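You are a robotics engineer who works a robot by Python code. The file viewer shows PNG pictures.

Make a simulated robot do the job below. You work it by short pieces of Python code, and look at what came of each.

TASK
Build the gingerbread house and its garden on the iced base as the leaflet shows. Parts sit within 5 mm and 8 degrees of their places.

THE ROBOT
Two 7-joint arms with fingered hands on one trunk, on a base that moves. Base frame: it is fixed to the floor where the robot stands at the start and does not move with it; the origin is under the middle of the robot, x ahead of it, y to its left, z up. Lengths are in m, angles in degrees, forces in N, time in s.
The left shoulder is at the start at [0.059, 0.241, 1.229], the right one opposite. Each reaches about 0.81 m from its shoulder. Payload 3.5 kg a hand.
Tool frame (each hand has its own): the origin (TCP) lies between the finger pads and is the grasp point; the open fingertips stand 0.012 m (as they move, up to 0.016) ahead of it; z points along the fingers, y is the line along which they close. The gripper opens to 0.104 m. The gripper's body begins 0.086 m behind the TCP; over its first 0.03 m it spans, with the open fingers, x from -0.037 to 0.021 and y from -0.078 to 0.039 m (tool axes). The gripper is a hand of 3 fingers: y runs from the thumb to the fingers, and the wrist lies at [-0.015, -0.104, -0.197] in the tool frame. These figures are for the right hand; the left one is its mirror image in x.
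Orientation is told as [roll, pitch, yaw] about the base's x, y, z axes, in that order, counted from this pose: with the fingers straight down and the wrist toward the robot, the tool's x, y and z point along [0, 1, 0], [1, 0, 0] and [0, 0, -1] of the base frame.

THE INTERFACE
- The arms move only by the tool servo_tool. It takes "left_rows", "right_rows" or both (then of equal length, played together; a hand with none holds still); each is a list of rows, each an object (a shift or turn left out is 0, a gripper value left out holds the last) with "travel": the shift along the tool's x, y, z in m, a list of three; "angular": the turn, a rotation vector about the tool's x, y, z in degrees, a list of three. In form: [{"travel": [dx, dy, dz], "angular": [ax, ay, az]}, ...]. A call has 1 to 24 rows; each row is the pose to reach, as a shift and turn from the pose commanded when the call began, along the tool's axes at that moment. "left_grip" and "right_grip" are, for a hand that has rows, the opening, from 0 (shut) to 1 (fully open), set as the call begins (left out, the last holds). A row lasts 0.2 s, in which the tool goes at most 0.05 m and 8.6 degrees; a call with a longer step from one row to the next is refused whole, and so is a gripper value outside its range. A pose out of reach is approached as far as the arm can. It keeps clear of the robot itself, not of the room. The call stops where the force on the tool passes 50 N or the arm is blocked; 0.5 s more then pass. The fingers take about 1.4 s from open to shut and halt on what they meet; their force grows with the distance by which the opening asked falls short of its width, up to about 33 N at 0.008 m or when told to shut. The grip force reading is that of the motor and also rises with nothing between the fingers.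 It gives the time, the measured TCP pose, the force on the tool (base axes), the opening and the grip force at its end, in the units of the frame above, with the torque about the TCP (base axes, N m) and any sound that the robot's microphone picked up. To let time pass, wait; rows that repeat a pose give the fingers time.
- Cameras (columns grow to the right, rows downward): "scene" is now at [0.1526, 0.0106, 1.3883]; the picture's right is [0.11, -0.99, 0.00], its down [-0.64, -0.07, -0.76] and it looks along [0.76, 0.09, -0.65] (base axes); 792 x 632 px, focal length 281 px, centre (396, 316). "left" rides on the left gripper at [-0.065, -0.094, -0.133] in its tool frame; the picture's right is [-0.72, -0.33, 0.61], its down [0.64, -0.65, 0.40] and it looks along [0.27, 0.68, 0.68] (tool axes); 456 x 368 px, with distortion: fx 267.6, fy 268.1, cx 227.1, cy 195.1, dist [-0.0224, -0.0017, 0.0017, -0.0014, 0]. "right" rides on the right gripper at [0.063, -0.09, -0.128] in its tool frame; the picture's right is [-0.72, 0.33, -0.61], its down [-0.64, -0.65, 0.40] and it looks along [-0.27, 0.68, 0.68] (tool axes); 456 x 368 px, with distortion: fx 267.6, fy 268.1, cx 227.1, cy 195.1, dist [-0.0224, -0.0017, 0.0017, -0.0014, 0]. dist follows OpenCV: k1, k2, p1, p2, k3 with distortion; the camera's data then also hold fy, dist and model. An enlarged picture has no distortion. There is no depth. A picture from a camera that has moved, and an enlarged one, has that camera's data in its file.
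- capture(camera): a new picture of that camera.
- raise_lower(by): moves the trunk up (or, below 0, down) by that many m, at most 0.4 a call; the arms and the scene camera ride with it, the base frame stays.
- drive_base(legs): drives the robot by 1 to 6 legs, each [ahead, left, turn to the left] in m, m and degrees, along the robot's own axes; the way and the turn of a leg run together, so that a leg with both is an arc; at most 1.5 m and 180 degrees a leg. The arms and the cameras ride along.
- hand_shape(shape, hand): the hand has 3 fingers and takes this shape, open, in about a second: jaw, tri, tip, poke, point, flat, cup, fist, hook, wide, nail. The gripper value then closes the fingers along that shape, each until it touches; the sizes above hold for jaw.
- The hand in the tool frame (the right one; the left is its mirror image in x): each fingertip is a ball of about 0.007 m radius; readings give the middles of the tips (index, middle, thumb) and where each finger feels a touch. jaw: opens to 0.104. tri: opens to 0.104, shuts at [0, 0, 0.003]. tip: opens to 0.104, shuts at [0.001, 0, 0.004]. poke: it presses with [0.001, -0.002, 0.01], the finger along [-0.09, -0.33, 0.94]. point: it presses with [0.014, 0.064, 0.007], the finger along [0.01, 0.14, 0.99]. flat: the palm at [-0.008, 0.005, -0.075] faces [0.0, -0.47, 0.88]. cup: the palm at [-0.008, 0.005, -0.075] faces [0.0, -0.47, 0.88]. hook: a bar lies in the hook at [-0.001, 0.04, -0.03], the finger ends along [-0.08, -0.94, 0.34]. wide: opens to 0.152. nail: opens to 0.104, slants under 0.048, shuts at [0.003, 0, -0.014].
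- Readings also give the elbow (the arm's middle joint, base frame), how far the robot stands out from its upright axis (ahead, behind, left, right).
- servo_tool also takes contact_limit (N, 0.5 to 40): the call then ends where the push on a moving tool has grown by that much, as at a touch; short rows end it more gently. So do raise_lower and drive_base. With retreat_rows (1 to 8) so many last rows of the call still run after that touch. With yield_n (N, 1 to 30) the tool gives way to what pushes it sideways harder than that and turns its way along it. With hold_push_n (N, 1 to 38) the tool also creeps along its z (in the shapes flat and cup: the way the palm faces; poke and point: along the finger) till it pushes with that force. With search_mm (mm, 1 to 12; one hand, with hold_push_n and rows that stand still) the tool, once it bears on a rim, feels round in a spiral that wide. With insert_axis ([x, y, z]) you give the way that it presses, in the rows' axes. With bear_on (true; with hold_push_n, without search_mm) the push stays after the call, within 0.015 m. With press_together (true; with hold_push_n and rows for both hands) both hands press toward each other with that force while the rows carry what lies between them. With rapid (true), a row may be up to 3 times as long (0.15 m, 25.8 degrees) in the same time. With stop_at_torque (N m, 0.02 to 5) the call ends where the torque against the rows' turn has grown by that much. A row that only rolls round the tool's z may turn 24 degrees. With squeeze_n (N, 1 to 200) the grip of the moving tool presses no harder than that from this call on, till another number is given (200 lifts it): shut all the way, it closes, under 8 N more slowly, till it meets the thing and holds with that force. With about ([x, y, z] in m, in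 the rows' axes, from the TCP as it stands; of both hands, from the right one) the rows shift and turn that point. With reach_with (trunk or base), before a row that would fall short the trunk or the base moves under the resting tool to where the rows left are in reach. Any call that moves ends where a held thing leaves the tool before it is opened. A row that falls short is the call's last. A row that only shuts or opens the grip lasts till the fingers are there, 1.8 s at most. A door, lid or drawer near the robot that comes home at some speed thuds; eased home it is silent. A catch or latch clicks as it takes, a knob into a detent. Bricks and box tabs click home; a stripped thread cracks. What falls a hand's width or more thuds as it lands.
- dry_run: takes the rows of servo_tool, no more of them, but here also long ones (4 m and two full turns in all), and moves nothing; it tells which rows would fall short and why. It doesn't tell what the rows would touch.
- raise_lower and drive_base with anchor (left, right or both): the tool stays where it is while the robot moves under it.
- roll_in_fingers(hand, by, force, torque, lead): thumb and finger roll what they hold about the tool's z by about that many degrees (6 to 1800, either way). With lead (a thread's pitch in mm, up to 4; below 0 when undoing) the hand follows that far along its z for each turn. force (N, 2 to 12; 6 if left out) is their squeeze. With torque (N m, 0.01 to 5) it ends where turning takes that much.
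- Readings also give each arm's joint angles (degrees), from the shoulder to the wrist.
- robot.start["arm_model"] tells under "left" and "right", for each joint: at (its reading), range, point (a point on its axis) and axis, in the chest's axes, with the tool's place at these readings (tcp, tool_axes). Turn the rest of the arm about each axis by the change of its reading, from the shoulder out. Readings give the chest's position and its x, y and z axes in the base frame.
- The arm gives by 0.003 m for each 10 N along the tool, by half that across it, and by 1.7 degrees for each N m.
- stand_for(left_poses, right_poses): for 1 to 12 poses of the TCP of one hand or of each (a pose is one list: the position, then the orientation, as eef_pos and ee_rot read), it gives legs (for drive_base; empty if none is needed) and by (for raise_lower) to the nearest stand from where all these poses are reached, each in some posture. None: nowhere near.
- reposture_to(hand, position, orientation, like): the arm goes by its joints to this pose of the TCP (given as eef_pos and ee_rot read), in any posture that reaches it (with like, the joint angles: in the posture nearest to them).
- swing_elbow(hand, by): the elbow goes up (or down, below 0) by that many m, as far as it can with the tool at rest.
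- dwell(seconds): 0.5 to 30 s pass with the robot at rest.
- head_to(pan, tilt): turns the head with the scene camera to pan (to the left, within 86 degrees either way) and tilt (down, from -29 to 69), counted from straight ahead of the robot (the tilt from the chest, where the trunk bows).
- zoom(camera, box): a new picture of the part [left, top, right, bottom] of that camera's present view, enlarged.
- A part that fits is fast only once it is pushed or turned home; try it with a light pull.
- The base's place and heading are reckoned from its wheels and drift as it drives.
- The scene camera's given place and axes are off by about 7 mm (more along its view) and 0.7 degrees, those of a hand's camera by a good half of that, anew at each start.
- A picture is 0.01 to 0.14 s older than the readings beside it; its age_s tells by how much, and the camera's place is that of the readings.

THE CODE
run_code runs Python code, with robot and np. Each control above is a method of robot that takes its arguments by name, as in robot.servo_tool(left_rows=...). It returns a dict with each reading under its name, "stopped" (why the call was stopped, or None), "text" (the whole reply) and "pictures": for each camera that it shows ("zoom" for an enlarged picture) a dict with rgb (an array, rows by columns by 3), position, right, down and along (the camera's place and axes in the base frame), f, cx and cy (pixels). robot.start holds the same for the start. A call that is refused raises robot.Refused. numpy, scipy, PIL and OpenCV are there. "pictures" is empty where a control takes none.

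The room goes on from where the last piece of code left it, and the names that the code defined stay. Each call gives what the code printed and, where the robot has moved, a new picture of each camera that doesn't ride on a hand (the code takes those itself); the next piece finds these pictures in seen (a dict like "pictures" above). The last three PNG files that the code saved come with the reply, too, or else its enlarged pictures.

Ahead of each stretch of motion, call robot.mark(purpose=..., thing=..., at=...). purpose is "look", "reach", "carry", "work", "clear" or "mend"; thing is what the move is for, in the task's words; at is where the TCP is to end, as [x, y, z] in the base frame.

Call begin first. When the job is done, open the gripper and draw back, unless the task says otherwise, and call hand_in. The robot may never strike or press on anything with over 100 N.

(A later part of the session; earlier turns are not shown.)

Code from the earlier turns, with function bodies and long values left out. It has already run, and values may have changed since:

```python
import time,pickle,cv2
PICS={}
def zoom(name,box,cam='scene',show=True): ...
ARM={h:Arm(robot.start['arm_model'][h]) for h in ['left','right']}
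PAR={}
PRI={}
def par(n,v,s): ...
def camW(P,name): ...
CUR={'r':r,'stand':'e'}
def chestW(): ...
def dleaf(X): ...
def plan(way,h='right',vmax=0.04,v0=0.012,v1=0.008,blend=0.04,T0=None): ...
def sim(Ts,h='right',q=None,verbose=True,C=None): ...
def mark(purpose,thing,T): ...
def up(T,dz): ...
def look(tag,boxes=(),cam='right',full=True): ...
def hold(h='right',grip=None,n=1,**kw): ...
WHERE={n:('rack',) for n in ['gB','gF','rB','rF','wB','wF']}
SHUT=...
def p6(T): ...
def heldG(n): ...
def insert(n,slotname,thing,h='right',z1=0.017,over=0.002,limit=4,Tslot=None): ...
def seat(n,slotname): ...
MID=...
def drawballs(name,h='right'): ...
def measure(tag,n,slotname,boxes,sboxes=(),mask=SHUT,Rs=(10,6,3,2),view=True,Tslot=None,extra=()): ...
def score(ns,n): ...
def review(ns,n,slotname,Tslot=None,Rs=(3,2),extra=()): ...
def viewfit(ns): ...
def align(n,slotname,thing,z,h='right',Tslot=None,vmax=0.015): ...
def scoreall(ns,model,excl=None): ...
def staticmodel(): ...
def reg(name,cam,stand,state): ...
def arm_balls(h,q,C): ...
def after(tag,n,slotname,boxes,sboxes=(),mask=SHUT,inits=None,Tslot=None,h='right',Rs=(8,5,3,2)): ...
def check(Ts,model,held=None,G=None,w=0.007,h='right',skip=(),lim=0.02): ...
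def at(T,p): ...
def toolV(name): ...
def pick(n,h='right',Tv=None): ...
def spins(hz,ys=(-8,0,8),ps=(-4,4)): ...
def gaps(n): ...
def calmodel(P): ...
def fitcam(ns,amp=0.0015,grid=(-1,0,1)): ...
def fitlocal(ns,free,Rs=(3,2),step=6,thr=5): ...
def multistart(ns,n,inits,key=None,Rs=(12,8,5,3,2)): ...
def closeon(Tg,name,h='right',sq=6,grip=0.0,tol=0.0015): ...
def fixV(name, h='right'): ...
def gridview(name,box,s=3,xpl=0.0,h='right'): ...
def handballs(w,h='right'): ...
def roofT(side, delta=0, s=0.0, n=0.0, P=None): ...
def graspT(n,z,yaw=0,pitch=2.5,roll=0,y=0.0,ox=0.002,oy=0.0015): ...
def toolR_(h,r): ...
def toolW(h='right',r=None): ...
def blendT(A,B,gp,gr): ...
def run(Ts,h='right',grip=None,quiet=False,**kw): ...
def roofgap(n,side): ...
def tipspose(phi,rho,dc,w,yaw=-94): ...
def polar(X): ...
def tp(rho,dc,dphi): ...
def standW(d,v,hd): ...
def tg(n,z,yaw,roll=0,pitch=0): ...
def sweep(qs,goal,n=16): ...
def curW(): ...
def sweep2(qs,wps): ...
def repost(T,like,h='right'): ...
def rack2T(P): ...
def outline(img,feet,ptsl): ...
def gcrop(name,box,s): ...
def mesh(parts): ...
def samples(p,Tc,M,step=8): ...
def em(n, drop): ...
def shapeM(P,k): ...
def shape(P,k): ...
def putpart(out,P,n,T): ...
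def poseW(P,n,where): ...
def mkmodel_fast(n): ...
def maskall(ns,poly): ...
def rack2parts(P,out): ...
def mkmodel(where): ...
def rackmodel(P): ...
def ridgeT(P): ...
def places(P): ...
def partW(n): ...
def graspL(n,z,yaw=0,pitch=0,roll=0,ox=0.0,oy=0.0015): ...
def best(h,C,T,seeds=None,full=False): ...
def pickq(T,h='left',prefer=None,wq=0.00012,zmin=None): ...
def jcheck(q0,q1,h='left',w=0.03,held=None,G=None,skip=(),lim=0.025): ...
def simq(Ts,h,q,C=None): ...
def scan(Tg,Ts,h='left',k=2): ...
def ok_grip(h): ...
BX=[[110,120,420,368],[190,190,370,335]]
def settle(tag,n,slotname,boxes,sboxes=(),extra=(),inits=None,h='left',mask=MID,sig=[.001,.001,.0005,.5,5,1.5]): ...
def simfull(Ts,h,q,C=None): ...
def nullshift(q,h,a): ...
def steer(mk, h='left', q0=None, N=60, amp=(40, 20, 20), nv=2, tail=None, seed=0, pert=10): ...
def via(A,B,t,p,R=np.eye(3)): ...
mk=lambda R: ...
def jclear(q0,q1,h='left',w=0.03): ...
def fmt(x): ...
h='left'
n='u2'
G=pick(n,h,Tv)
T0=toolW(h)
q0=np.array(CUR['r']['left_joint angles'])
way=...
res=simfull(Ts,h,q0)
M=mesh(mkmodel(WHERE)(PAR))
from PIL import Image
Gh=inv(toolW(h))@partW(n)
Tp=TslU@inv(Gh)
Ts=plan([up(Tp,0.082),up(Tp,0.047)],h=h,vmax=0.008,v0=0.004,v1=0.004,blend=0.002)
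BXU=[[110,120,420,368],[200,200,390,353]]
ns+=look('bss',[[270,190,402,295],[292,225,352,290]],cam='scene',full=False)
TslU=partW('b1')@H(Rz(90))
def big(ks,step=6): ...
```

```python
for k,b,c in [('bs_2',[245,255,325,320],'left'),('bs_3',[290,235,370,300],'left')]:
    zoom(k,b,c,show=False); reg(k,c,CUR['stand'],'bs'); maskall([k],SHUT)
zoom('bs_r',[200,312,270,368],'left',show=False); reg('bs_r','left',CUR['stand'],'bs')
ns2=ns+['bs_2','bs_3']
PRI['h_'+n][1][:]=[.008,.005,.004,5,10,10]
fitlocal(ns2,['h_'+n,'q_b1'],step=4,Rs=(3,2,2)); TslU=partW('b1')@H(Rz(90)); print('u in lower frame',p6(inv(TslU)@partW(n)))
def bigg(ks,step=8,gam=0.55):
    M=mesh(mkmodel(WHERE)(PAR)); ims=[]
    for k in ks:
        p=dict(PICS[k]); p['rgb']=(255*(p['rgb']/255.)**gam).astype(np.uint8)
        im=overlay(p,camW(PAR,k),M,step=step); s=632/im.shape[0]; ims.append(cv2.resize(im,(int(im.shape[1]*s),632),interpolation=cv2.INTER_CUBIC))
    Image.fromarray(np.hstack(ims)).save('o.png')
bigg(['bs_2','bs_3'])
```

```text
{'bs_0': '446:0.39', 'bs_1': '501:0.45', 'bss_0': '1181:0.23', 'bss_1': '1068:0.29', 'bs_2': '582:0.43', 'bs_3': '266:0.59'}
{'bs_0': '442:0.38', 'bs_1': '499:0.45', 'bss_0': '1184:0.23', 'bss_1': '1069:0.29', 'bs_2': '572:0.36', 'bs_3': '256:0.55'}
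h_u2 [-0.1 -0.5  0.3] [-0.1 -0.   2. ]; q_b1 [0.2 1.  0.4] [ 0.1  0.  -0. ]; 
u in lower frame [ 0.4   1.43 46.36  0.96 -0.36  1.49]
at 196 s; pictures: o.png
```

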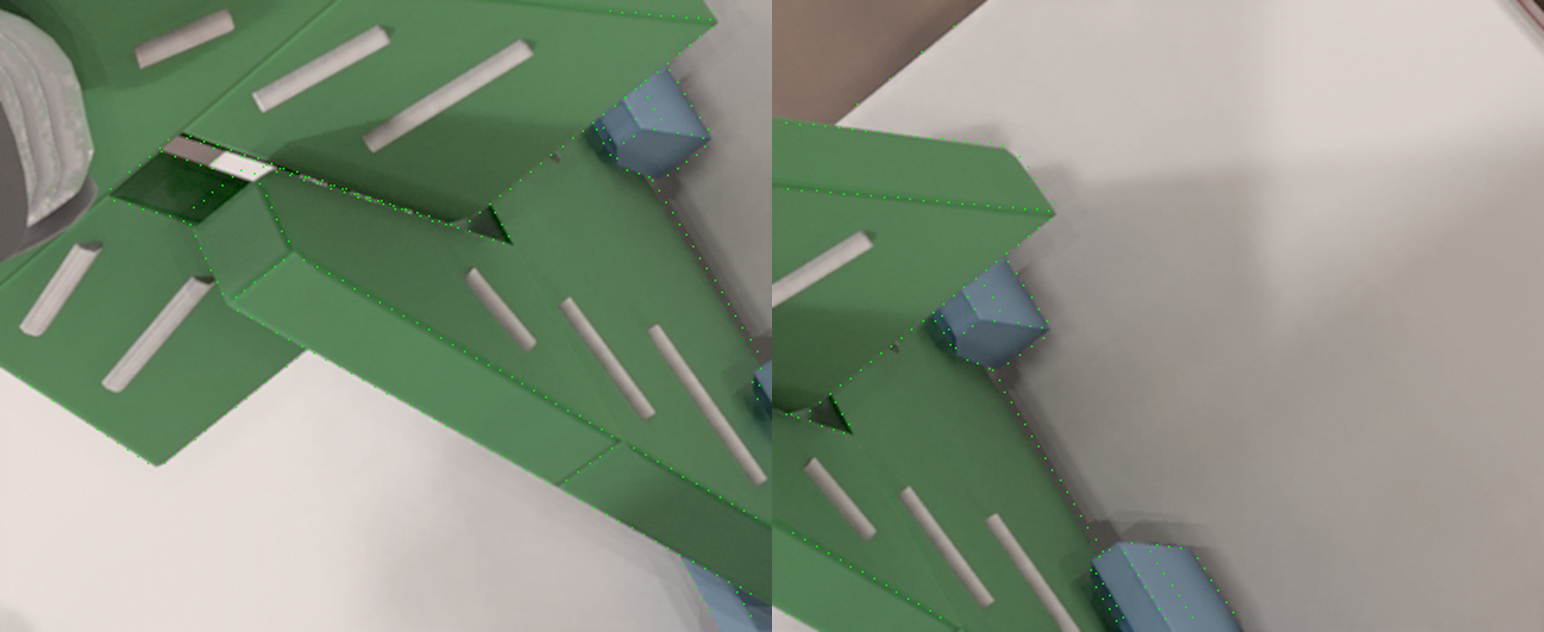

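```python
Gh=inv(toolW(h))@partW(n); Tp=TslU@inv(Gh)
Ts=[up(Tp,z) for z in (0.0455,0.044,0.0425,0.041,0.039,0.037,0.034,0.031,0.028,0.025,0.022,0.020)]
check(Ts[-2:],mkmodel(WHERE),h=h,skip=[n],lim=0.03)
mark('carry','upper tree half',Tp); r=run(Ts,h,contact_limit=2.5)
WHERE[n]=('hand',toolW(h)@Gh@inv(H6(PAR['h_'+n]))); PRI['h_'+n]=(PAR['h_'+n].copy(),PRI['h_'+n][1])
print('by arm',p6(inv(TslU)@toolW(h)@Gh))
ns=look('bt',BXU,cam='left',full=False); maskall(ns,SHUT); ns+=look('bts',[[270,190,402,295],[292,225,352,290]],cam='scene',full=False)
zoom('bt_r',[170,312,240,368],'left',show=False); reg('bt_r','left',CUR['stand'],'bt')
fitcam(ns); multistart(ns,n,[PAR['h_'+n].copy()],Rs=(5,3,2)); fitlocal(ns,['h_'+n,'q_b1'])
TslU=partW('b1')@H(Rz(90)); print('u in lower frame',p6(inv(TslU)@partW(n)))
bigg(['bt_1','bts_1'],gam=0.7)
```

```text
near: 0 h5b1 | 1 h4b1
t 198.4 stop: None | pos [ 0.4513 -0.3713  0.1122] eul [ 5.  -2.3 87.8] F [0.2 0.1 1.7] M [0.01 0.01 0.03] w 0.0028 gf 6.0 | q [  74.   84. -110.   55.   78.  -81.  123.] elbow [ 0.217 -0.412  0.446] leaf 0.115
    left_touch: [[-0.0069, 0.0003, 0.0033], [0.0103, 0.0005, 0.0046], [-0.0011, -0.0077, 0.0052]] | left joints allow a turn about the tool's z of: [90.0, -20.0]
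by arm [ 0.57 -0.11 20.42 -0.05 -0.06  0.01]
j_bt_left [320, 317, 256, 249] [-0.2 -2.   0.1] [ 0.11 -0.01  0.1 ]
j_bts_scene [894] [ 0.7  0.2 -0.7] [-0.01  0.02 -0.09]
starts [328]
{'bt_0': '296:0.38', 'bt_1': '325:0.43', 'bts_0': '743:0.22', 'bts_1': '670:0.28'}
h_u2 [0.3 0.2 0. ] [ 0.7 -0.5  2.8]; q_b1 [0.1 1.  0.5] [ 0.2  0.  -0.3]; 
u in lower frame [ 0.98  0.55 20.03  0.74 -0.43  1.06]
at 198 s; pictures: scene, o.png
```

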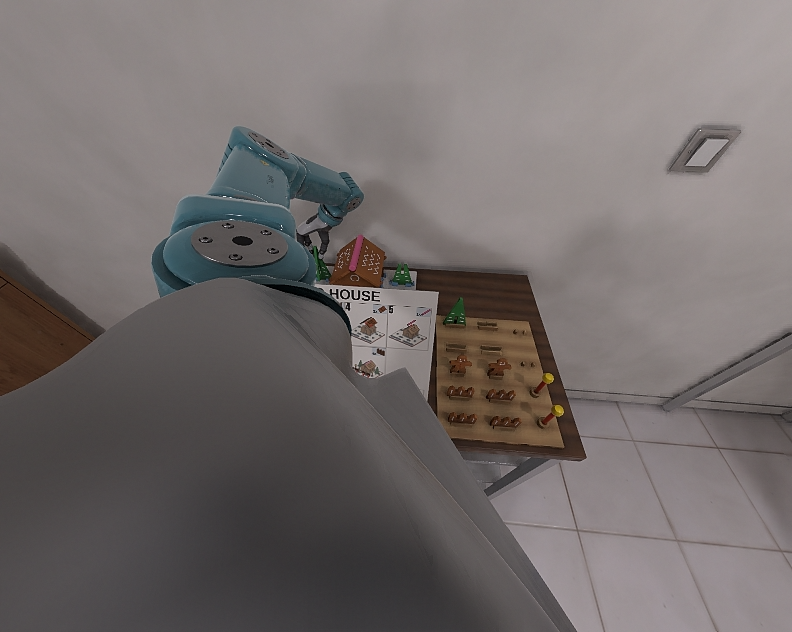

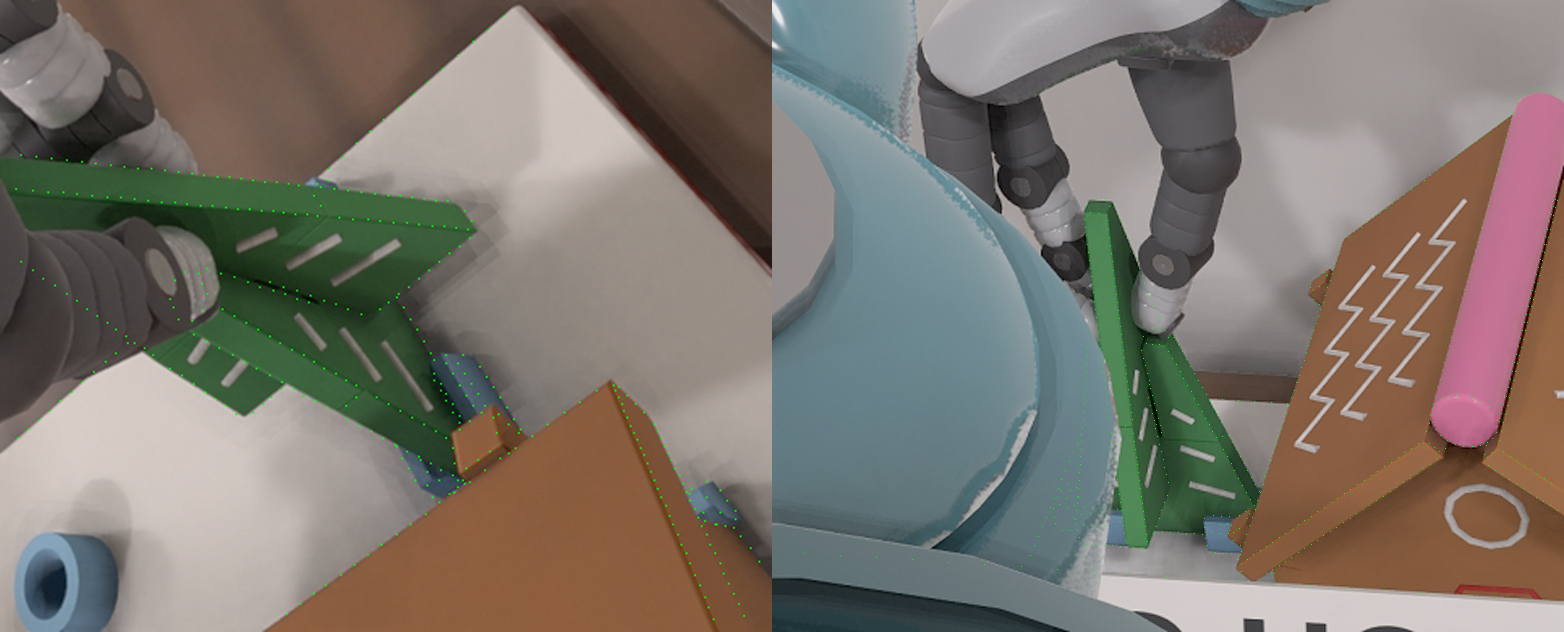

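```python
mark('clear','upper tree half',toolW(h)); r=hold(h,grip=0.3)
par('q_'+n,[0]*6,[.001,.001,.003,2,3,3]); WHERE[n]=('base','uL')
ns=look('bu',BXU,cam='left',full=False); maskall(ns,MID); ns+=look('bus',[[270,190,402,295],[292,225,352,290]],cam='scene',full=False)
fitcam(ns); multistart(ns,n,[np.r_[0,0,z,0,0,0] for z in (0,0.005,0.01,0.015,0.02)],key='q_'+n,Rs=(5,3,2)); fitlocal(ns,['q_'+n,'q_b1'])
bigg(['bu_1','bus_1'],gam=0.7)
```

```text
t 199.7 stop: None | pos [ 0.4513 -0.3713  0.1122] eul [ 5.  -2.3 87.8] F [ 0.  -0.4  0.5] M [-0.   -0.03  0.01] w 0.0288 gf 0.1 | q [  74.   83. -110.   55.   78.  -80.  123.] elbow [ 0.217 -0.412  0.446] leaf 0.115
    left joints allow a turn about the tool's z of: [90.0, -20.0]
[[-0.0067, 0.0222, 0.0053], [0.0103, 0.0226, 0.0029], [0.0004, -0.0237, 0.0023]]
j_bu_left [312, 312, 246, 226] [ 0.3 -1.1 -0.4] [ 0.08 -0.02  0.04]
j_bus_scene [967] [ 0.7  0.  -0.6] [-0.01  0.02 -0.08]
starts [312, 312, 312, 297, 209]
{'bu_0': '265:0.35', 'bu_1': '295:0.39', 'bus_0': '741:0.24', 'bus_1': '681:0.29'}
q_u2 [ 0.3 -0.3  0.3] [0.8 0.7 1.6]; q_b1 [0.  0.9 0.5] [ 0.1  0.  -0.5];
at 200 s; pictures: scene, o.png
```

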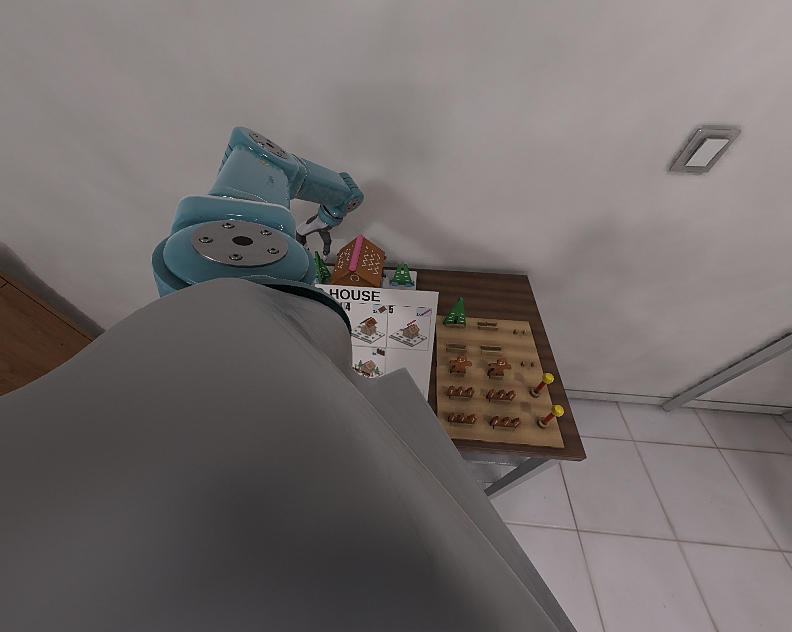

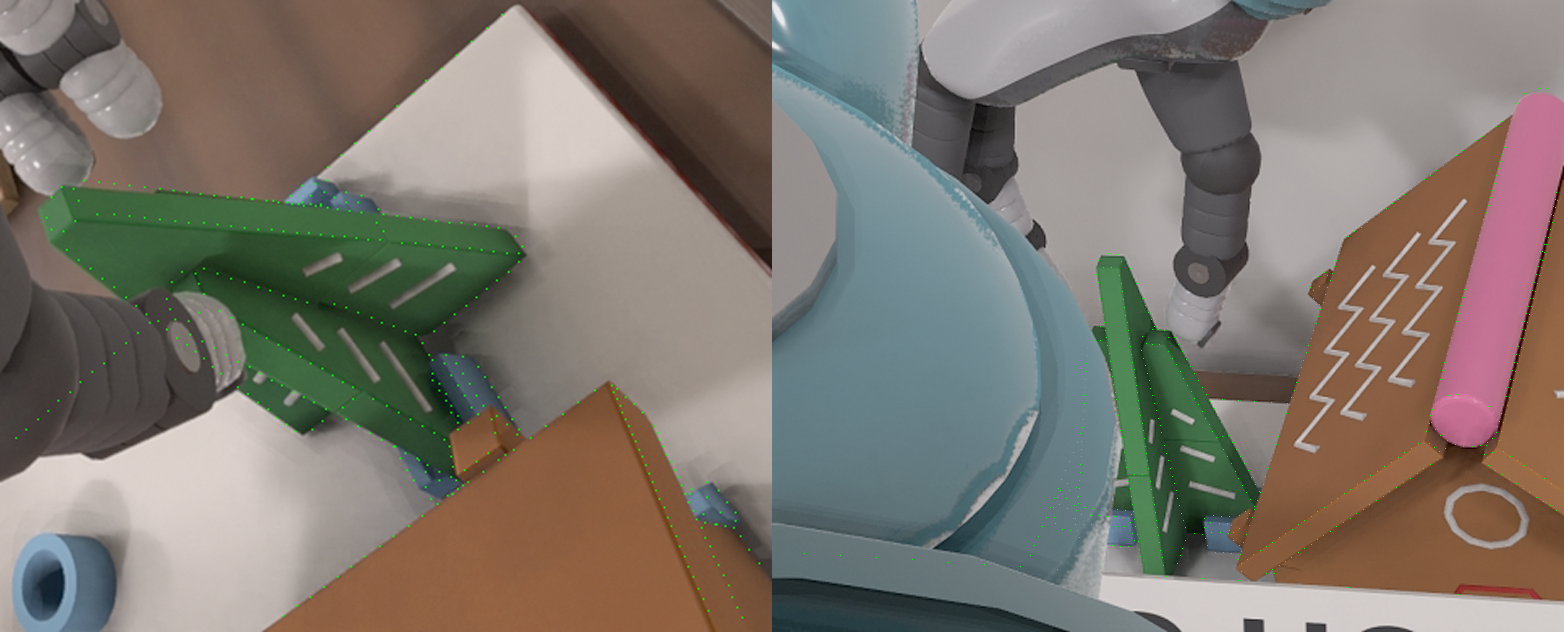

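```python
T0=toolW(h); q0=np.array(CUR['r']['left_joint angles']); n='u1'
for lean,pit in [(22,2),(15,2),(26,2)]:
    Tg=graspL(n,0.0715,yaw=1,pitch=pit,roll=lean,ox=-0.0025)
    way=[up(T0,0.075),via(T0,Tg,0.15,[0.46,-0.46,0.215]),via(T0,Tg,0.7,[0.39,-0.70,0.205]),up(Tg,0.09),Tg]
    Ts=plan(way,h=h); res=simfull(Ts,h,q0); print('reach',lean,len(Ts),res[0].round(),np.round(res[1:],3))
    check(Ts,mkmodel(WHERE),w=0.03,h=h,skip=[],lim=0.02)
    G=inv(Tg)@partW(n)
    for sg in (-90,90):
        Tp=partW('b2')@H(Rz(sg))@inv(G)
        way=[up(Tg,0.06),via(Tg,Tp,0.5,[0.38,-0.73,0.205]),up(Tp,0.11),up(Tp,0.088),up(Tp,0.018)]
        Ts2=plan(way,h=h,T0=Tg); r2=simfull(Ts2,h,res[0]); print('   carry',sg,len(Ts2),r2[0].round(),np.round(r2[1:],3))
        check(Ts2,mkmodel(WHERE),held=shape(PAR,'u'),G=G,h=h,skip=[n],lim=0.02)
```

```text
reach 22 19 [  78.   47. -107.   89.   47.  -93.  105.] [ 0.035  9.766  6.795 83.527]
near: 0 h10u2 | 16 h11u1 | 17 h11u1 | 18 h11u1
   carry -90 19 [  97.   91. -131.   80.  150.  -18.  -99.] [ 0.046 13.834 25.297 17.846]
near: 0 p9hold | 15 p8b2 | 16 p1b2 | 17 h11b2 p1b2 | 18 h-1b2 p1b2
   carry 90 18 [  84.   41.  -96.   18.   69. -112.  102.] [-1  0 99  0]
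near: 0 p9hold | 14 p14b2 | 15 p1b2 | 16 h12b2 p1b2 | 17 h-1b2 p1b2
reach 15 19 [  78.   52. -107.   95.   44.  -89.  110.] [ 0.028 11.939  6.648 83.511]
near: 0 h10u2 | 16 h11u1 | 17 h11u1 | 18 h11u1
   carry -90 19 [  90.   88. -125.   73.  155.  -28.  -98.] [ 0.038  9.429 22.22  27.628]
near: 0 p9hold | 15 p8b2 | 16 p1b2 | 17 h12b2 p1b2 | 18 h-0b2 p1b2
   carry 90 18 [  81.   39.  -95.    7.   70. -107.  108.] [-1  0 99  0]
near: 0 p9hold | 14 p14b2 | 15 p1b2 | 16 h13b2 p1b2 | 17 h-0b2 p1b2
reach 26 19 [  78.   44. -107.   86.   48.  -96.  102.] [ 0.036  8.439  6.886 83.541]
near: 0 h10u2 | 16 h11u1 | 17 h11u1 | 18 h11u1
   carry -90 19 [ 101.   92. -135.   83.  148.  -13. -100.] [ 0.042 11.568 27.786 12.507]
near: 0 p9hold | 15 p8b2 | 16 p1b2 | 17 h10b2 p1b2 | 18 h-2b2 p1b2
   carry 90 18 [  84.   38.  -97.   19.   68. -112.   96.] [-1  0 99  0]
near: 0 p9hold | 14 p14b2 | 15 p1b2 | 16 h11b2 p1b2 | 17 h-2b2 p1b2
at 200 s; pictures: none, as the robot has not moved
```

```python
Tg=graspL(n,0.0715,yaw=1,pitch=2,roll=21,ox=-0.0025)
C=chestW()
for d3 in (-16,-8,0,8,16):
    q=np.array([78.,47,-107,89,47,-93,105])+np.array([-d3,0,d3,0,0,0,0]); q,ok=ARM[h].ik(inv(C)@Tg,q,it=40,marg=0.5)
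    pts_,rr,P=arm_balls(h,q,C); d_=dleaf(pts_)-rr; print(ok,q.round(),P[3].round(3),d_.min().round(3),d_.argmin(),pts_[d_.argmin()].round(3))
```

```text
True [  86.   45. -120.   90.   53.  -88.  110.] [ 0.222 -0.612  0.434] 0.045 10 [ 0.197 -0.762  0.327]
True [  82.   46. -114.   90.   50.  -90.  108.] [ 0.222 -0.603  0.422] 0.041 10 [ 0.197 -0.759  0.323]
True [  78.   48. -107.   90.   46.  -93.  106.] [ 0.222 -0.596  0.409] 0.036 9 [ 0.203 -0.717  0.341]
True [  73.   48. -100.   90.   43.  -95.  103.] [ 0.22  -0.588  0.396] 0.029 9 [ 0.203 -0.713  0.334]
True [ 68.  49. -93.  90.  40. -97. 101.] [ 0.218 -0.582  0.383] 0.023 9 [ 0.201 -0.71   0.328]
at 200 s; pictures: none, as the robot has not moved
```

```python
way=[up(T0,0.07),via(T0,Tg,0.15,[0.46,-0.46,0.21]),via(T0,Tg,0.7,[0.39,-0.70,0.20]),up(Tg,0.085),Tg]
Ts=plan(way,h=h); res=simfull(Ts,h,q0); print(len(Ts),res[0].round(),np.round(res[1:],3)); check(Ts,mkmodel(WHERE),w=0.03,h=h,lim=0.025)
mark('reach','upper tree half',Tg); r=run(Ts,h)
ns=look('bv',BX,cam='left',full=False); maskall(ns,MID); ns+=look('bvs',[[410,280,542,385]],cam='scene',full=False)
fitcam(ns); print('tool vs target',p6(inv(Tg)@toolV('bv_0'))); viewfit(ns)
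```

```text
19 [  78.   48. -107.   90.   46.  -93.  106.] [ 0.036 10.819  6.467 83.468]
near: 0 h10u2 | 16 h11u1 | 17 h11u1 | 18 h11u1
t 204.0 stop: None | pos [ 0.2958 -0.7815  0.0871] eul [21.  -2.  -0.3] F [ 0.1 -0.7 -0.9] M [-0.02 -0.05 -0.02] w 0.0292 gf 0.1 | q [  79.   47. -108.   90.   47.  -92.  106.] elbow [ 0.222 -0.597  0.411] leaf 0.037
    left joints allow a turn about the tool's z of: [150.0, -80.0]
j_bv_left [200, 200, 200, 200] [-0.4  0.   0.3] [ 0.1  -0.03  0.04]
j_bvs_scene [403] [-0.2  0.1  0. ] [ 0.    0.08 -0.07]
tool vs target [-0.09  0.12  0.18 -0.14 -0.1   0.22]
at 204 s; pictures: scene, o.png
```

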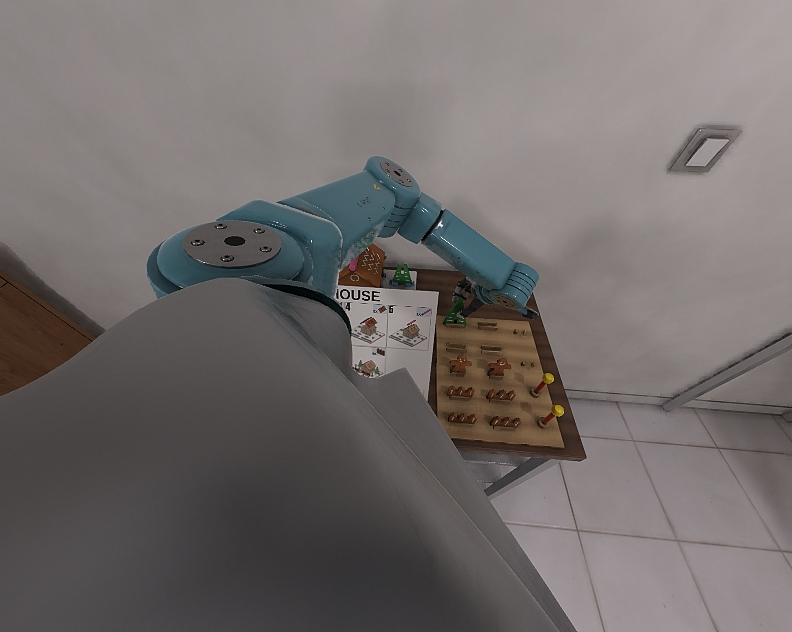

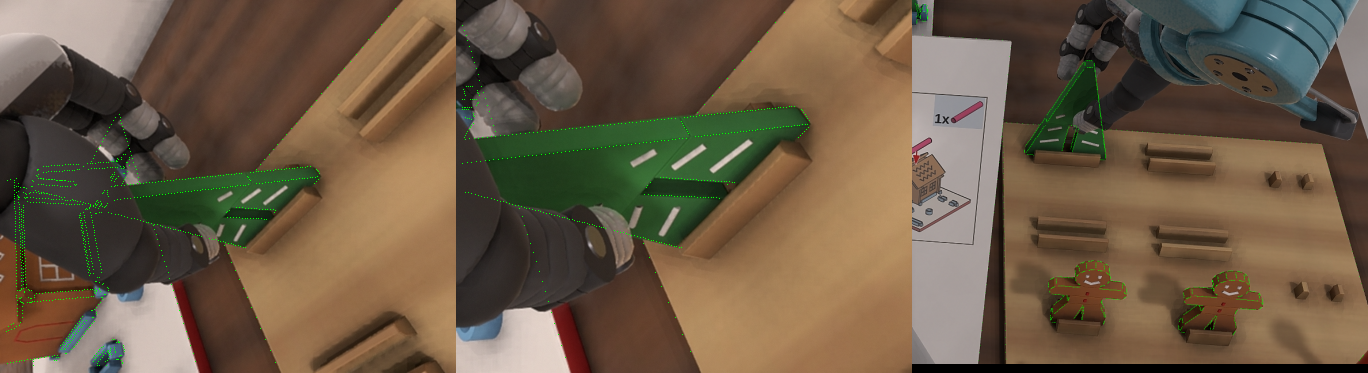

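```python
mark('reach','upper tree half',Tg)
Tv=closeon(Tg,'bv_0',h=h,sq=6); G=pick(n,h,Tv); print(p6(G), ok_grip(h))
T0=toolW(h); q0=np.array(CUR['r']['left_joint angles'])
TslU=partW('b2')@H(Rz(-90)); Tp=TslU@inv(G)
way=[up(T0,0.06),via(T0,Tp,0.45,[0.375,-0.735,0.205]),up(Tp,0.115),up(Tp,0.090)]
Ts=plan(way,h=h,v0=0.008,vmax=0.032); q=q0
for T in Ts:
    q,ok=ARM[h].ik(inv(chestW())@T,q,it=25,marg=0.5); pts_,rr,P=arm_balls(h,q,chestW()); print(T[:3,3].round(3),q.round(),P[3].round(3),(dleaf(pts_)-rr).min().round(3))
check(Ts,mkmodel(WHERE),held=shape(PAR,'u'),G=G,h=h,skip=[n],lim=0.03)
Ts2=plan([up(Tp,0.02)],h=h,T0=Ts[-1],vmax=0.01); check(Ts2,mkmodel(WHERE),h=h,skip=[n],lim=0.03); res=simfull(Ts2,h,q); print(res[0].round(),np.round(res[1:],3))
```

```text
t 205.6 stop: None | pos [ 0.2957 -0.7816  0.0872] eul [20.9 -2.  -0.3] F [0.6 0.1 0.3] M [-0.02 -0.01  0.01] w 0.0027 gf 6.6 | q [  79.   48. -108.   90.   47.  -92.  106.] elbow [ 0.222 -0.597  0.412] leaf 0.038
    left_touch: [[-0.0065, 0.0023, 0.0043], [0.0106, 0.0031, 0.004], [-0.0002, -0.0036, 0.0031]] | left joints allow a turn about the tool's z of: [150.0, -80.0]
[[-0.0063, 0.0073, 0.0046], [0.011, 0.0079, 0.0038], [0.0001, -0.0098, 0.003]]
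[-22.92  -4.19  66.56 115.38 117.75  23.36] True
[ 0.296 -0.782  0.1  ] [  80.   48. -108.   92.   47.  -94.  106.] [ 0.224 -0.593  0.417] 0.043
[ 0.297 -0.781  0.123] [  83.   50. -108.   95.   48.  -96.  104.] [ 0.228 -0.586  0.429] 0.055
[ 0.306 -0.775  0.148] [  86.   54. -108.  100.   47.  -95.   99.] [ 0.234 -0.567  0.443] 0.068
[ 0.317 -0.769  0.161] [  88.   58. -109.  103.   45.  -93.   94.] [ 0.237 -0.547  0.452] 0.074
[ 0.327 -0.763  0.17 ] [  90.   62. -109.  106.   43.  -89.   88.] [ 0.238 -0.527  0.457] 0.067
[ 0.337 -0.757  0.177] [  91.   66. -110.  108.   41.  -85.   83.] [ 0.238 -0.508  0.461] 0.063
[ 0.348 -0.751  0.185] [  93.   70. -110.  109.   39.  -81.   77.] [ 0.237 -0.488  0.465] 0.064
[ 0.358 -0.744  0.192] [  94.   74. -110.  111.   38.  -76.   70.] [ 0.234 -0.467  0.467] 0.068
[ 0.367 -0.737  0.197] [  95.   78. -110.  111.   38.  -71.   64.] [ 0.23  -0.447  0.468] 0.059
[ 0.376 -0.728  0.201] [  96.   81. -111.  112.   38.  -65.   57.] [ 0.224 -0.428  0.469] 0.052
[ 0.384 -0.718  0.204] [  97.   85. -111.  111.   39.  -59.   49.] [ 0.217 -0.409  0.468] 0.05
[ 0.392 -0.708  0.205] [  97.   89. -110.  111.   41.  -53.   40.] [ 0.21  -0.392  0.467] 0.056
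[ 0.399 -0.696  0.205] [  97.   92. -110.  109.   45.  -47.   31.] [ 0.202 -0.376  0.466] 0.064
[ 0.406 -0.685  0.205] [  97.   95. -110.  107.   52.  -41.   19.] [ 0.195 -0.364  0.465] 0.074
[ 0.413 -0.673  0.205] [  97.   97. -109.  105.   61.  -36.    5.] [ 0.188 -0.354  0.465] 0.084
[ 0.42  -0.662  0.205] [  96.   99. -108.  101.   73.  -33.  -12.] [ 0.184 -0.347  0.465] 0.096
[ 0.427 -0.65   0.205] [  96.  100. -108.   97.   87.  -31.  -31.] [ 0.181 -0.343  0.465] 0.109
[ 0.434 -0.639  0.201] [  97.  100. -110.   93.  102.  -32.  -50.] [ 0.18  -0.342  0.464] 0.122
[ 0.439 -0.63   0.193] [  98.   99. -112.   88.  113.  -33.  -64.] [ 0.181 -0.344  0.462] 0.124
[ 0.441 -0.628  0.181] [  99.   98. -115.   86.  118.  -31.  -71.] [ 0.184 -0.347  0.461] 0.124
near: 0 p5hold | 1 p28hold | 18 p24b2 | 19 p12b2
near: 4 h26b2 | 5 h17b2 | 6 h9b2 | 7 h1b2
[  98.   91. -132.   79.  150.  -20.  -98.] [ 0.115 14.308  6.46  19.843]
at 206 s; pictures: scene
```

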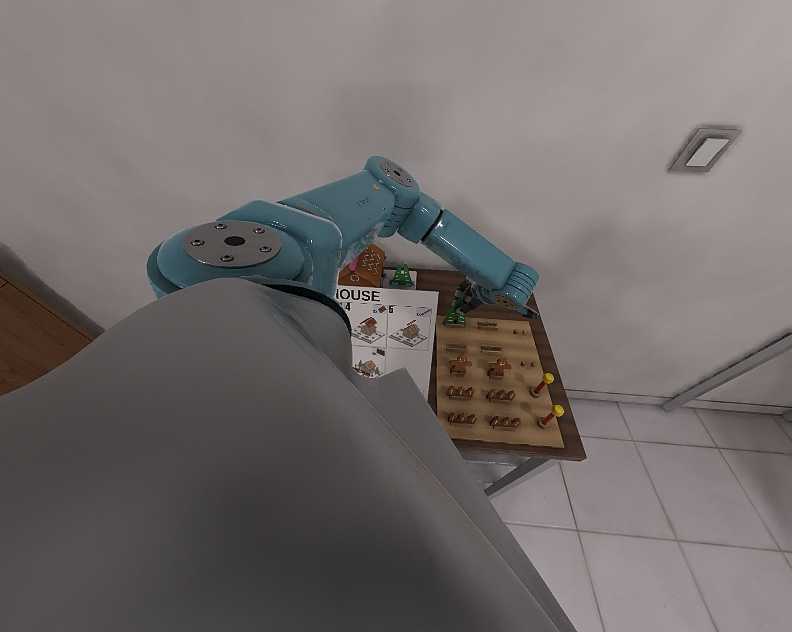

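```python
mark('carry','upper tree half',Tp); r=run(Ts,h)
WHERE[n]=('hand',toolW(h)@G); PRI['h_'+n][1][:]=[.008,.005,.004,5,10,10]
print(ok_grip(h))
ns=look('bw',[[60,60,430,368],[190,190,400,360]],cam='left',full=False); maskall(ns,SHUT); ns+=look('bws',[[330,190,462,295],[370,215,440,290]],cam='scene',full=False)
fitcam(ns); multistart(ns,n,[np.zeros(6)]+spins(0.068,ys=(-4,0,4),ps=(-2,2)),Rs=(8,5,3,2))
fitlocal(ns,['h_'+n,'q_b2'])
TslU=partW('b2')@H(Rz(-90))
print('u in lower frame',p6(inv(TslU)@partW(n)))
viewfit(ns)
```

```text
t 210.1 stop: None | pos [ 0.4401 -0.6274  0.1806] eul [ 20.9  -2.  -91. ] F [-0.2 -0.2  0.2] M [-0.02 -0.01 -0.03] w 0.0019 gf 6.1 | q [  95.   99. -112.   86.  119.  -31.  -71.] elbow [ 0.184 -0.346  0.46 ] leaf 0.123
    left_touch: [[-0.006, 0.0021, 0.0043], [0.0108, 0.003, 0.0035], [-0.0005, -0.0054, 0.0034]] | left joints allow a turn about the tool's z of: [140.0, -10.0]
True
j_bw_left [341, 340, 340, 339] [ 0.4  0.1 -1.1] [ 0.16  0.15 -0.09]
j_bws_scene [993] [ 0.5  0.2 -0.4] [-0.    0.03 -0.06]
starts [487, 486, 485, 485, 484]
{'bw_0': '284:0.24', 'bw_1': '433:0.28', 'bws_0': '824:0.27', 'bws_1': '880:0.36'}
h_u1 [-1.5  1.4  0.2] [0.8 1.7 0.5]; q_b2 [ 0.  -0.6  0.4] [-0.  -0.1  0.1]; 
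u in lower frame [-1.76  0.85 89.84  0.66  1.68 -0.31]
at 210 s; pictures: scene, o.png
```

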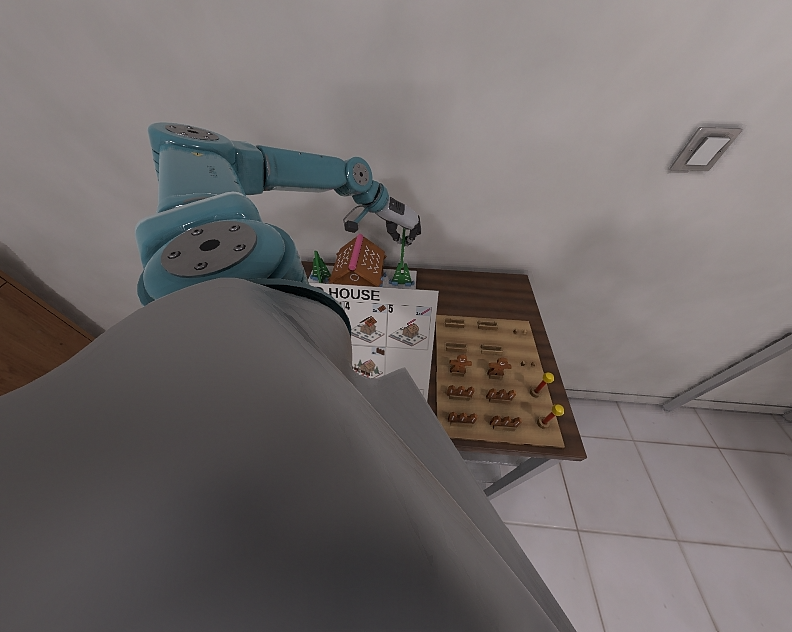

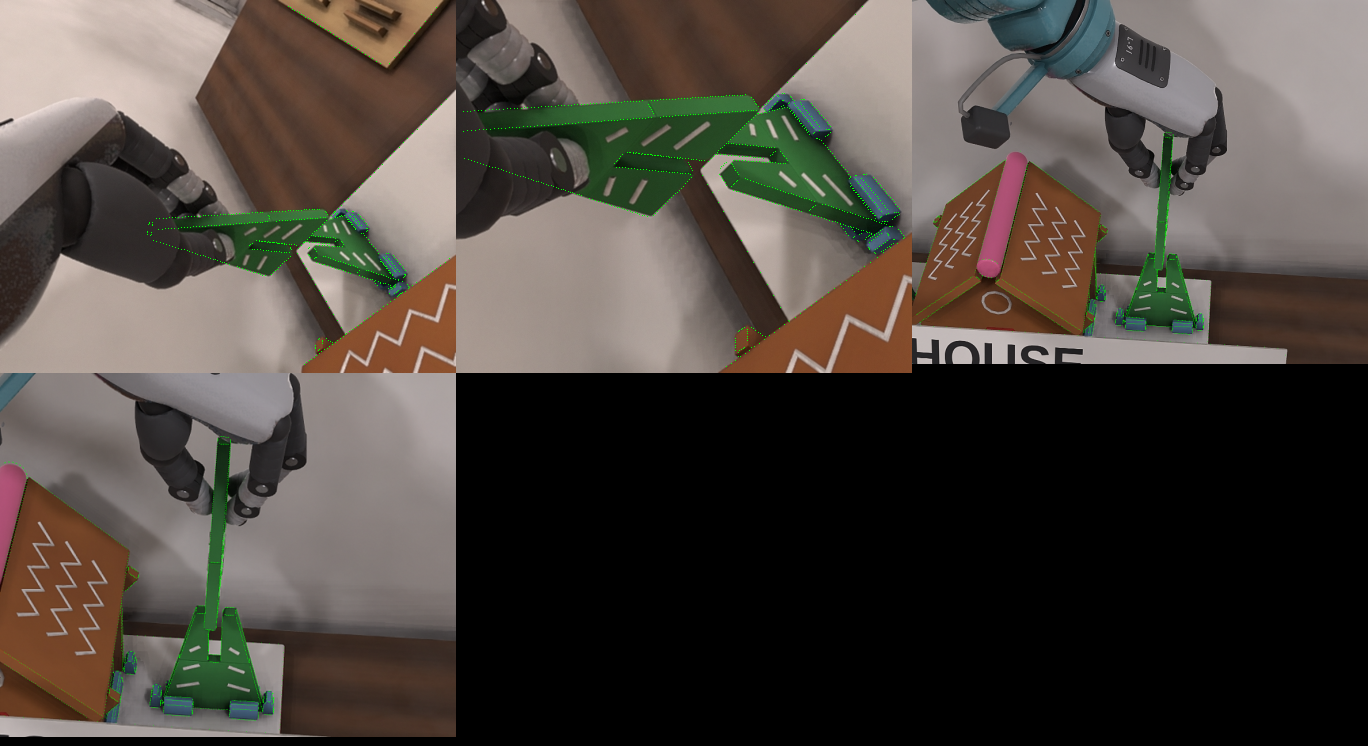

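```python
Gh=inv(toolW(h))@partW(n); Tp=TslU@inv(Gh)
print('camera at end',ap(up(Tp,0.02),[-0.066,-0.098,-0.143]).round(3),'ridge',partW('k')[:3,3].round(3))
check([up(Tp,0.02)],mkmodel(WHERE),h=h,skip=[n,'b2'],lim=0.09)
Ts=plan([up(Tp,0.082),up(Tp,0.047)],h=h,vmax=0.008,v0=0.004,v1=0.004,blend=0.002); sim(Ts,h)
mark('carry','upper tree half',Tp); r=run(Ts,h,contact_limit=3)
WHERE[n]=('hand',toolW(h)@Gh@inv(H6(PAR['h_'+n]))); PRI['h_'+n]=(PAR['h_'+n].copy(),PRI['h_'+n][1])
ns=look('bx',[[110,120,420,368],[200,200,390,353],[250,230,340,303]],cam='left',full=False); maskall(ns,SHUT); ns+=look('bxs',[[330,190,462,295],[370,225,440,290]],cam='scene',full=False)
fitcam(ns); multistart(ns,n,[PAR['h_'+n].copy()],Rs=(5,3,2)); fitlocal(ns,['h_'+n,'q_b2'])
TslU=partW('b2')@H(Rz(-90)); print('u in lower frame',p6(inv(TslU)@partW(n)))
bigg(['bx_2','bxs_1'],gam=0.7)
```

```text
camera at end [ 0.33  -0.521  0.216] ridge [ 0.421 -0.5    0.154]
near: 0 h30k
sim rows 6 ok True leaf 0.117 self 0.195 margin 24 q [  96.   95. -123.   82.  138.  -24.  -87.] elbow [ 0.193 -0.361  0.456]
t 212.3 stop: None | pos [ 0.4413 -0.6271  0.1379] eul [ 20.3  -3.6 -90.8] F [0.1 0.3 0.4] M [ 0.02 -0.01  0.02] w 0.0019 gf 6.4 | q [  95.   95. -122.   82.  138.  -24.  -88.] elbow [ 0.194 -0.362  0.456] leaf 0.117
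    left_touch: [[-0.0061, 0.0015, 0.0044], [0.0111, 0.0027, 0.0041], [0.0007, -0.005, 0.0026]] | left joints allow a turn about the tool's z of: [130.0, -10.0]
j_bx_left [425, 416, 415, 414] [ 0.8  0.  -0.4] [ 0.14  0.09 -0.1 ]
j_bxs_scene [914] [ 0.5  0.2 -0.7] [-0.01  0.03 -0.06]
starts [609]
{'bx_0': '274:0.23', 'bx_1': '359:0.28', 'bx_2': '441:0.34', 'bxs_0': '767:0.29', 'bxs_1': '851:0.41'}
h_u1 [-2.   1.7  0.1] [1.5 2.1 0.3]; q_b2 [-0.3 -0.7  0.7] [-0.  -0.1  0.1]; 
u in lower frame [-0.57  1.76 46.64  0.78  0.41 -0.2 ]
at 212 s; pictures: scene, o.png
```

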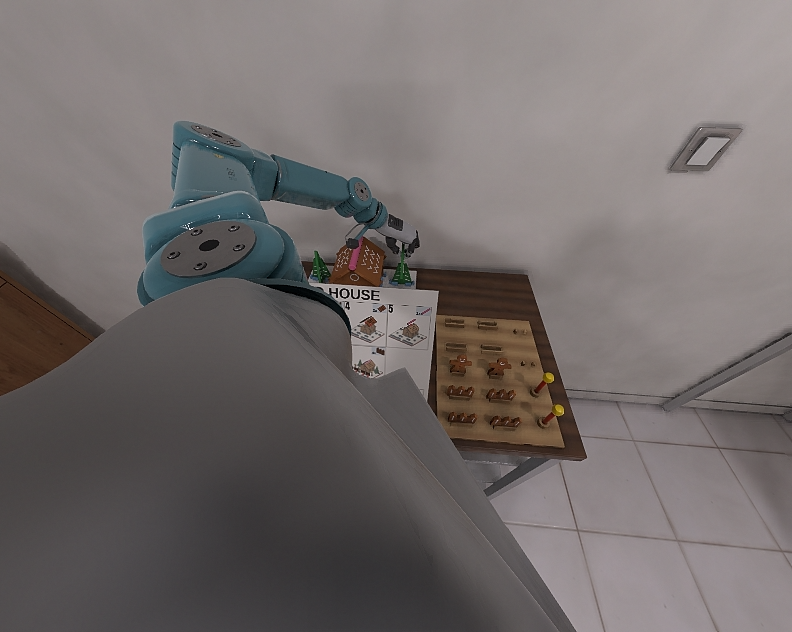

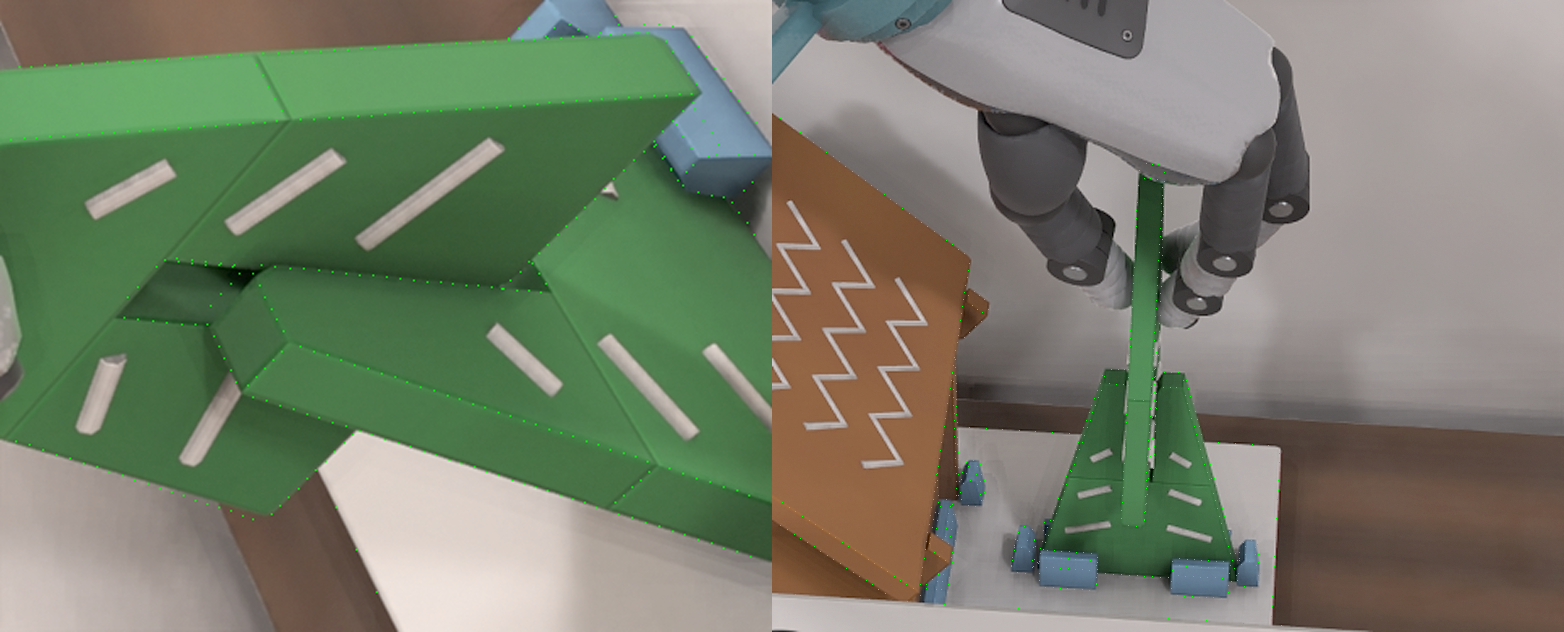

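```python
Gh=inv(toolW(h))@partW(n); Tp=TslU@inv(Gh)
Ts=[up(Tp,z) for z in (0.046,0.0445,0.043,0.041,0.039,0.037,0.034,0.031,0.028,0.025,0.022,0.0205)]
check(Ts[-2:],mkmodel(WHERE),h=h,skip=[n],lim=0.03)
mark('carry','upper tree half',Tp); r=run(Ts,h,contact_limit=2.5)
WHERE[n]=('hand',toolW(h)@Gh@inv(H6(PAR['h_'+n]))); PRI['h_'+n]=(PAR['h_'+n].copy(),PRI['h_'+n][1])
print('by arm',p6(inv(TslU)@toolW(h)@Gh))
ns=look('by',BXU,cam='left',full=False); maskall(ns,SHUT); ns+=look('bys',[[330,190,462,295],[370,225,440,290]],cam='scene',full=False)
fitcam(ns); multistart(ns,n,[PAR['h_'+n].copy()],Rs=(5,3,2)); fitlocal(ns,['h_'+n,'q_b2'])
TslU=partW('b2')@H(Rz(-90)); print('u in lower frame',p6(inv(TslU)@partW(n)))
bigg(['by_1','bys_1'],gam=0.7)
```

```text
near: 0 h3b2 | 1 h2b2
t 215.0 stop: None | pos [ 0.4406 -0.6266  0.1128] eul [ 19.5  -4.1 -90.5] F [-0.   0.2  1.5] M [ 0.04 -0.01 -0.02] w 0.0021 gf 5.7 | q [  95.   92. -128.   78.  154.  -22. -101.] elbow [ 0.201 -0.375  0.454] leaf 0.113
    left_touch: [[-0.0059, 0.0017, 0.0037], [0.0105, 0.0026, 0.0037], [-0.001, -0.0074, 0.0052]] | left joints allow a turn about the tool's z of: [130.0, -40.0]
by arm [-0.51  0.07 21.46  0.   -0.02  0.03]
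j_by_left [205, 169, 123, 72] [ 0.7  1.  -2. ] [-0.1   0.13 -0.11]
j_bys_scene [793] [ 0.7  0.2 -0.8] [-0.    0.02 -0.09]
starts [386]
{'by_0': '254:0.18', 'by_1': '315:0.28', 'bys_0': '700:0.26', 'bys_1': '791:0.37'}
h_u1 [-0.6  0.6  0.8] [ 0.8  1.6 -0.5]; q_b2 [ 0.3 -0.7  0.4] [ 0.1 -2.3  0.7]; 
u in lower frame [ 0.7  -0.74 22.59 -2.94 -0.67 -1.41]
at 215 s; pictures: scene, o.png
```

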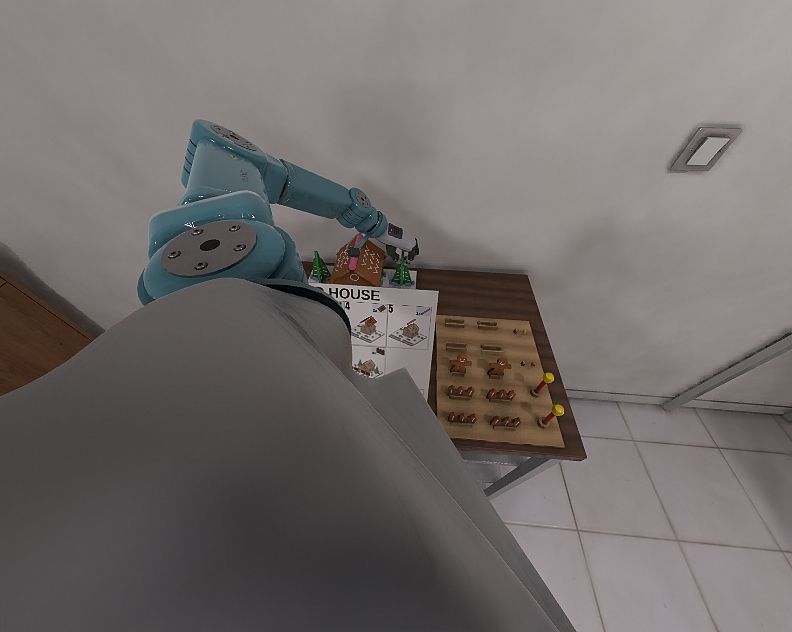

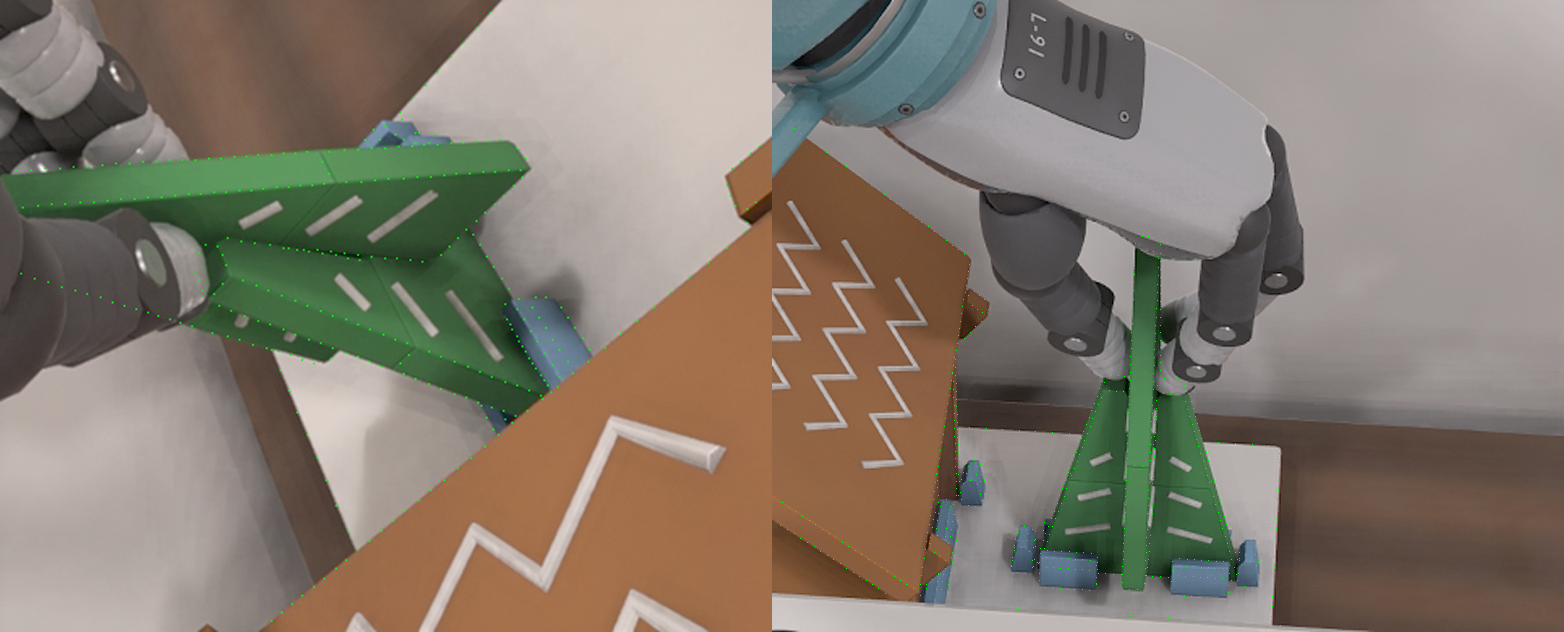

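```python
mark('clear','upper tree half',toolW(h)); r=hold(h,grip=0.3)
D0=places(PAR)
_places3=places
def places(P):
    D=_places3(P); D['uR']=D['tR']@H(Rz(-90)); return D
par('q_'+n,[0]*6,[.001,.001,.003,2,3,3]); WHERE[n]=('base','uR')
ns=look('bz',BXU,cam='left',full=False); maskall(ns,MID); ns+=look('bzs',[[330,190,462,295],[370,225,440,290]],cam='scene',full=False)
fitcam(ns); multistart(ns,n,[np.r_[0,0,z,0,0,0] for z in (0,0.005,0.01,0.015,0.02)],key='q_'+n,Rs=(5,3,2)); multistart(ns,'b2',[np.r_[0,0,0,0,p,0] for p in (-3,0,3)],key='q_b2',Rs=(5,3,2)); fitlocal(ns,['q_'+n,'q_b2'])
bigg(['bz_1','bzs_1'],gam=0.7)
```

```text
t 216.5 stop: None | pos [ 0.4406 -0.6266  0.1128] eul [ 19.5  -4.1 -90.5] F [0.  0.8 0.5] M [-0.01 -0.01 -0.01] w 0.0275 gf 0.1 | q [  95.   91. -128.   78.  155.  -22. -101.] elbow [ 0.202 -0.376  0.454] leaf 0.113
    left joints allow a turn about the tool's z of: [130.0, -40.0]
[[-0.0061, 0.0221, 0.0039], [0.0117, 0.0225, 0.004], [0.0002, -0.0241, 0.0039]]
j_bz_left [239, 200, 177, 152] [ 1.   0.2 -2. ] [ 0.01  0.02 -0.1 ]
j_bzs_scene [857] [ 0.2  0.1 -0. ] [-0.    0.05 -0.06]
starts [343, 342, 342, 338, 221]
starts [384, 383, 383]
{'bz_0': '246:0.18', 'bz_1': '299:0.30', 'bzs_0': '719:0.28', 'bzs_1': '819:0.41'}
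q_u1 [ 0.1 -0.1  1.1] [0.5 0.4 1.3]; q_b2 [ 0.  -0.7  0.4] [0.  0.1 0.2];
at 217 s; pictures: scene, o.png
```

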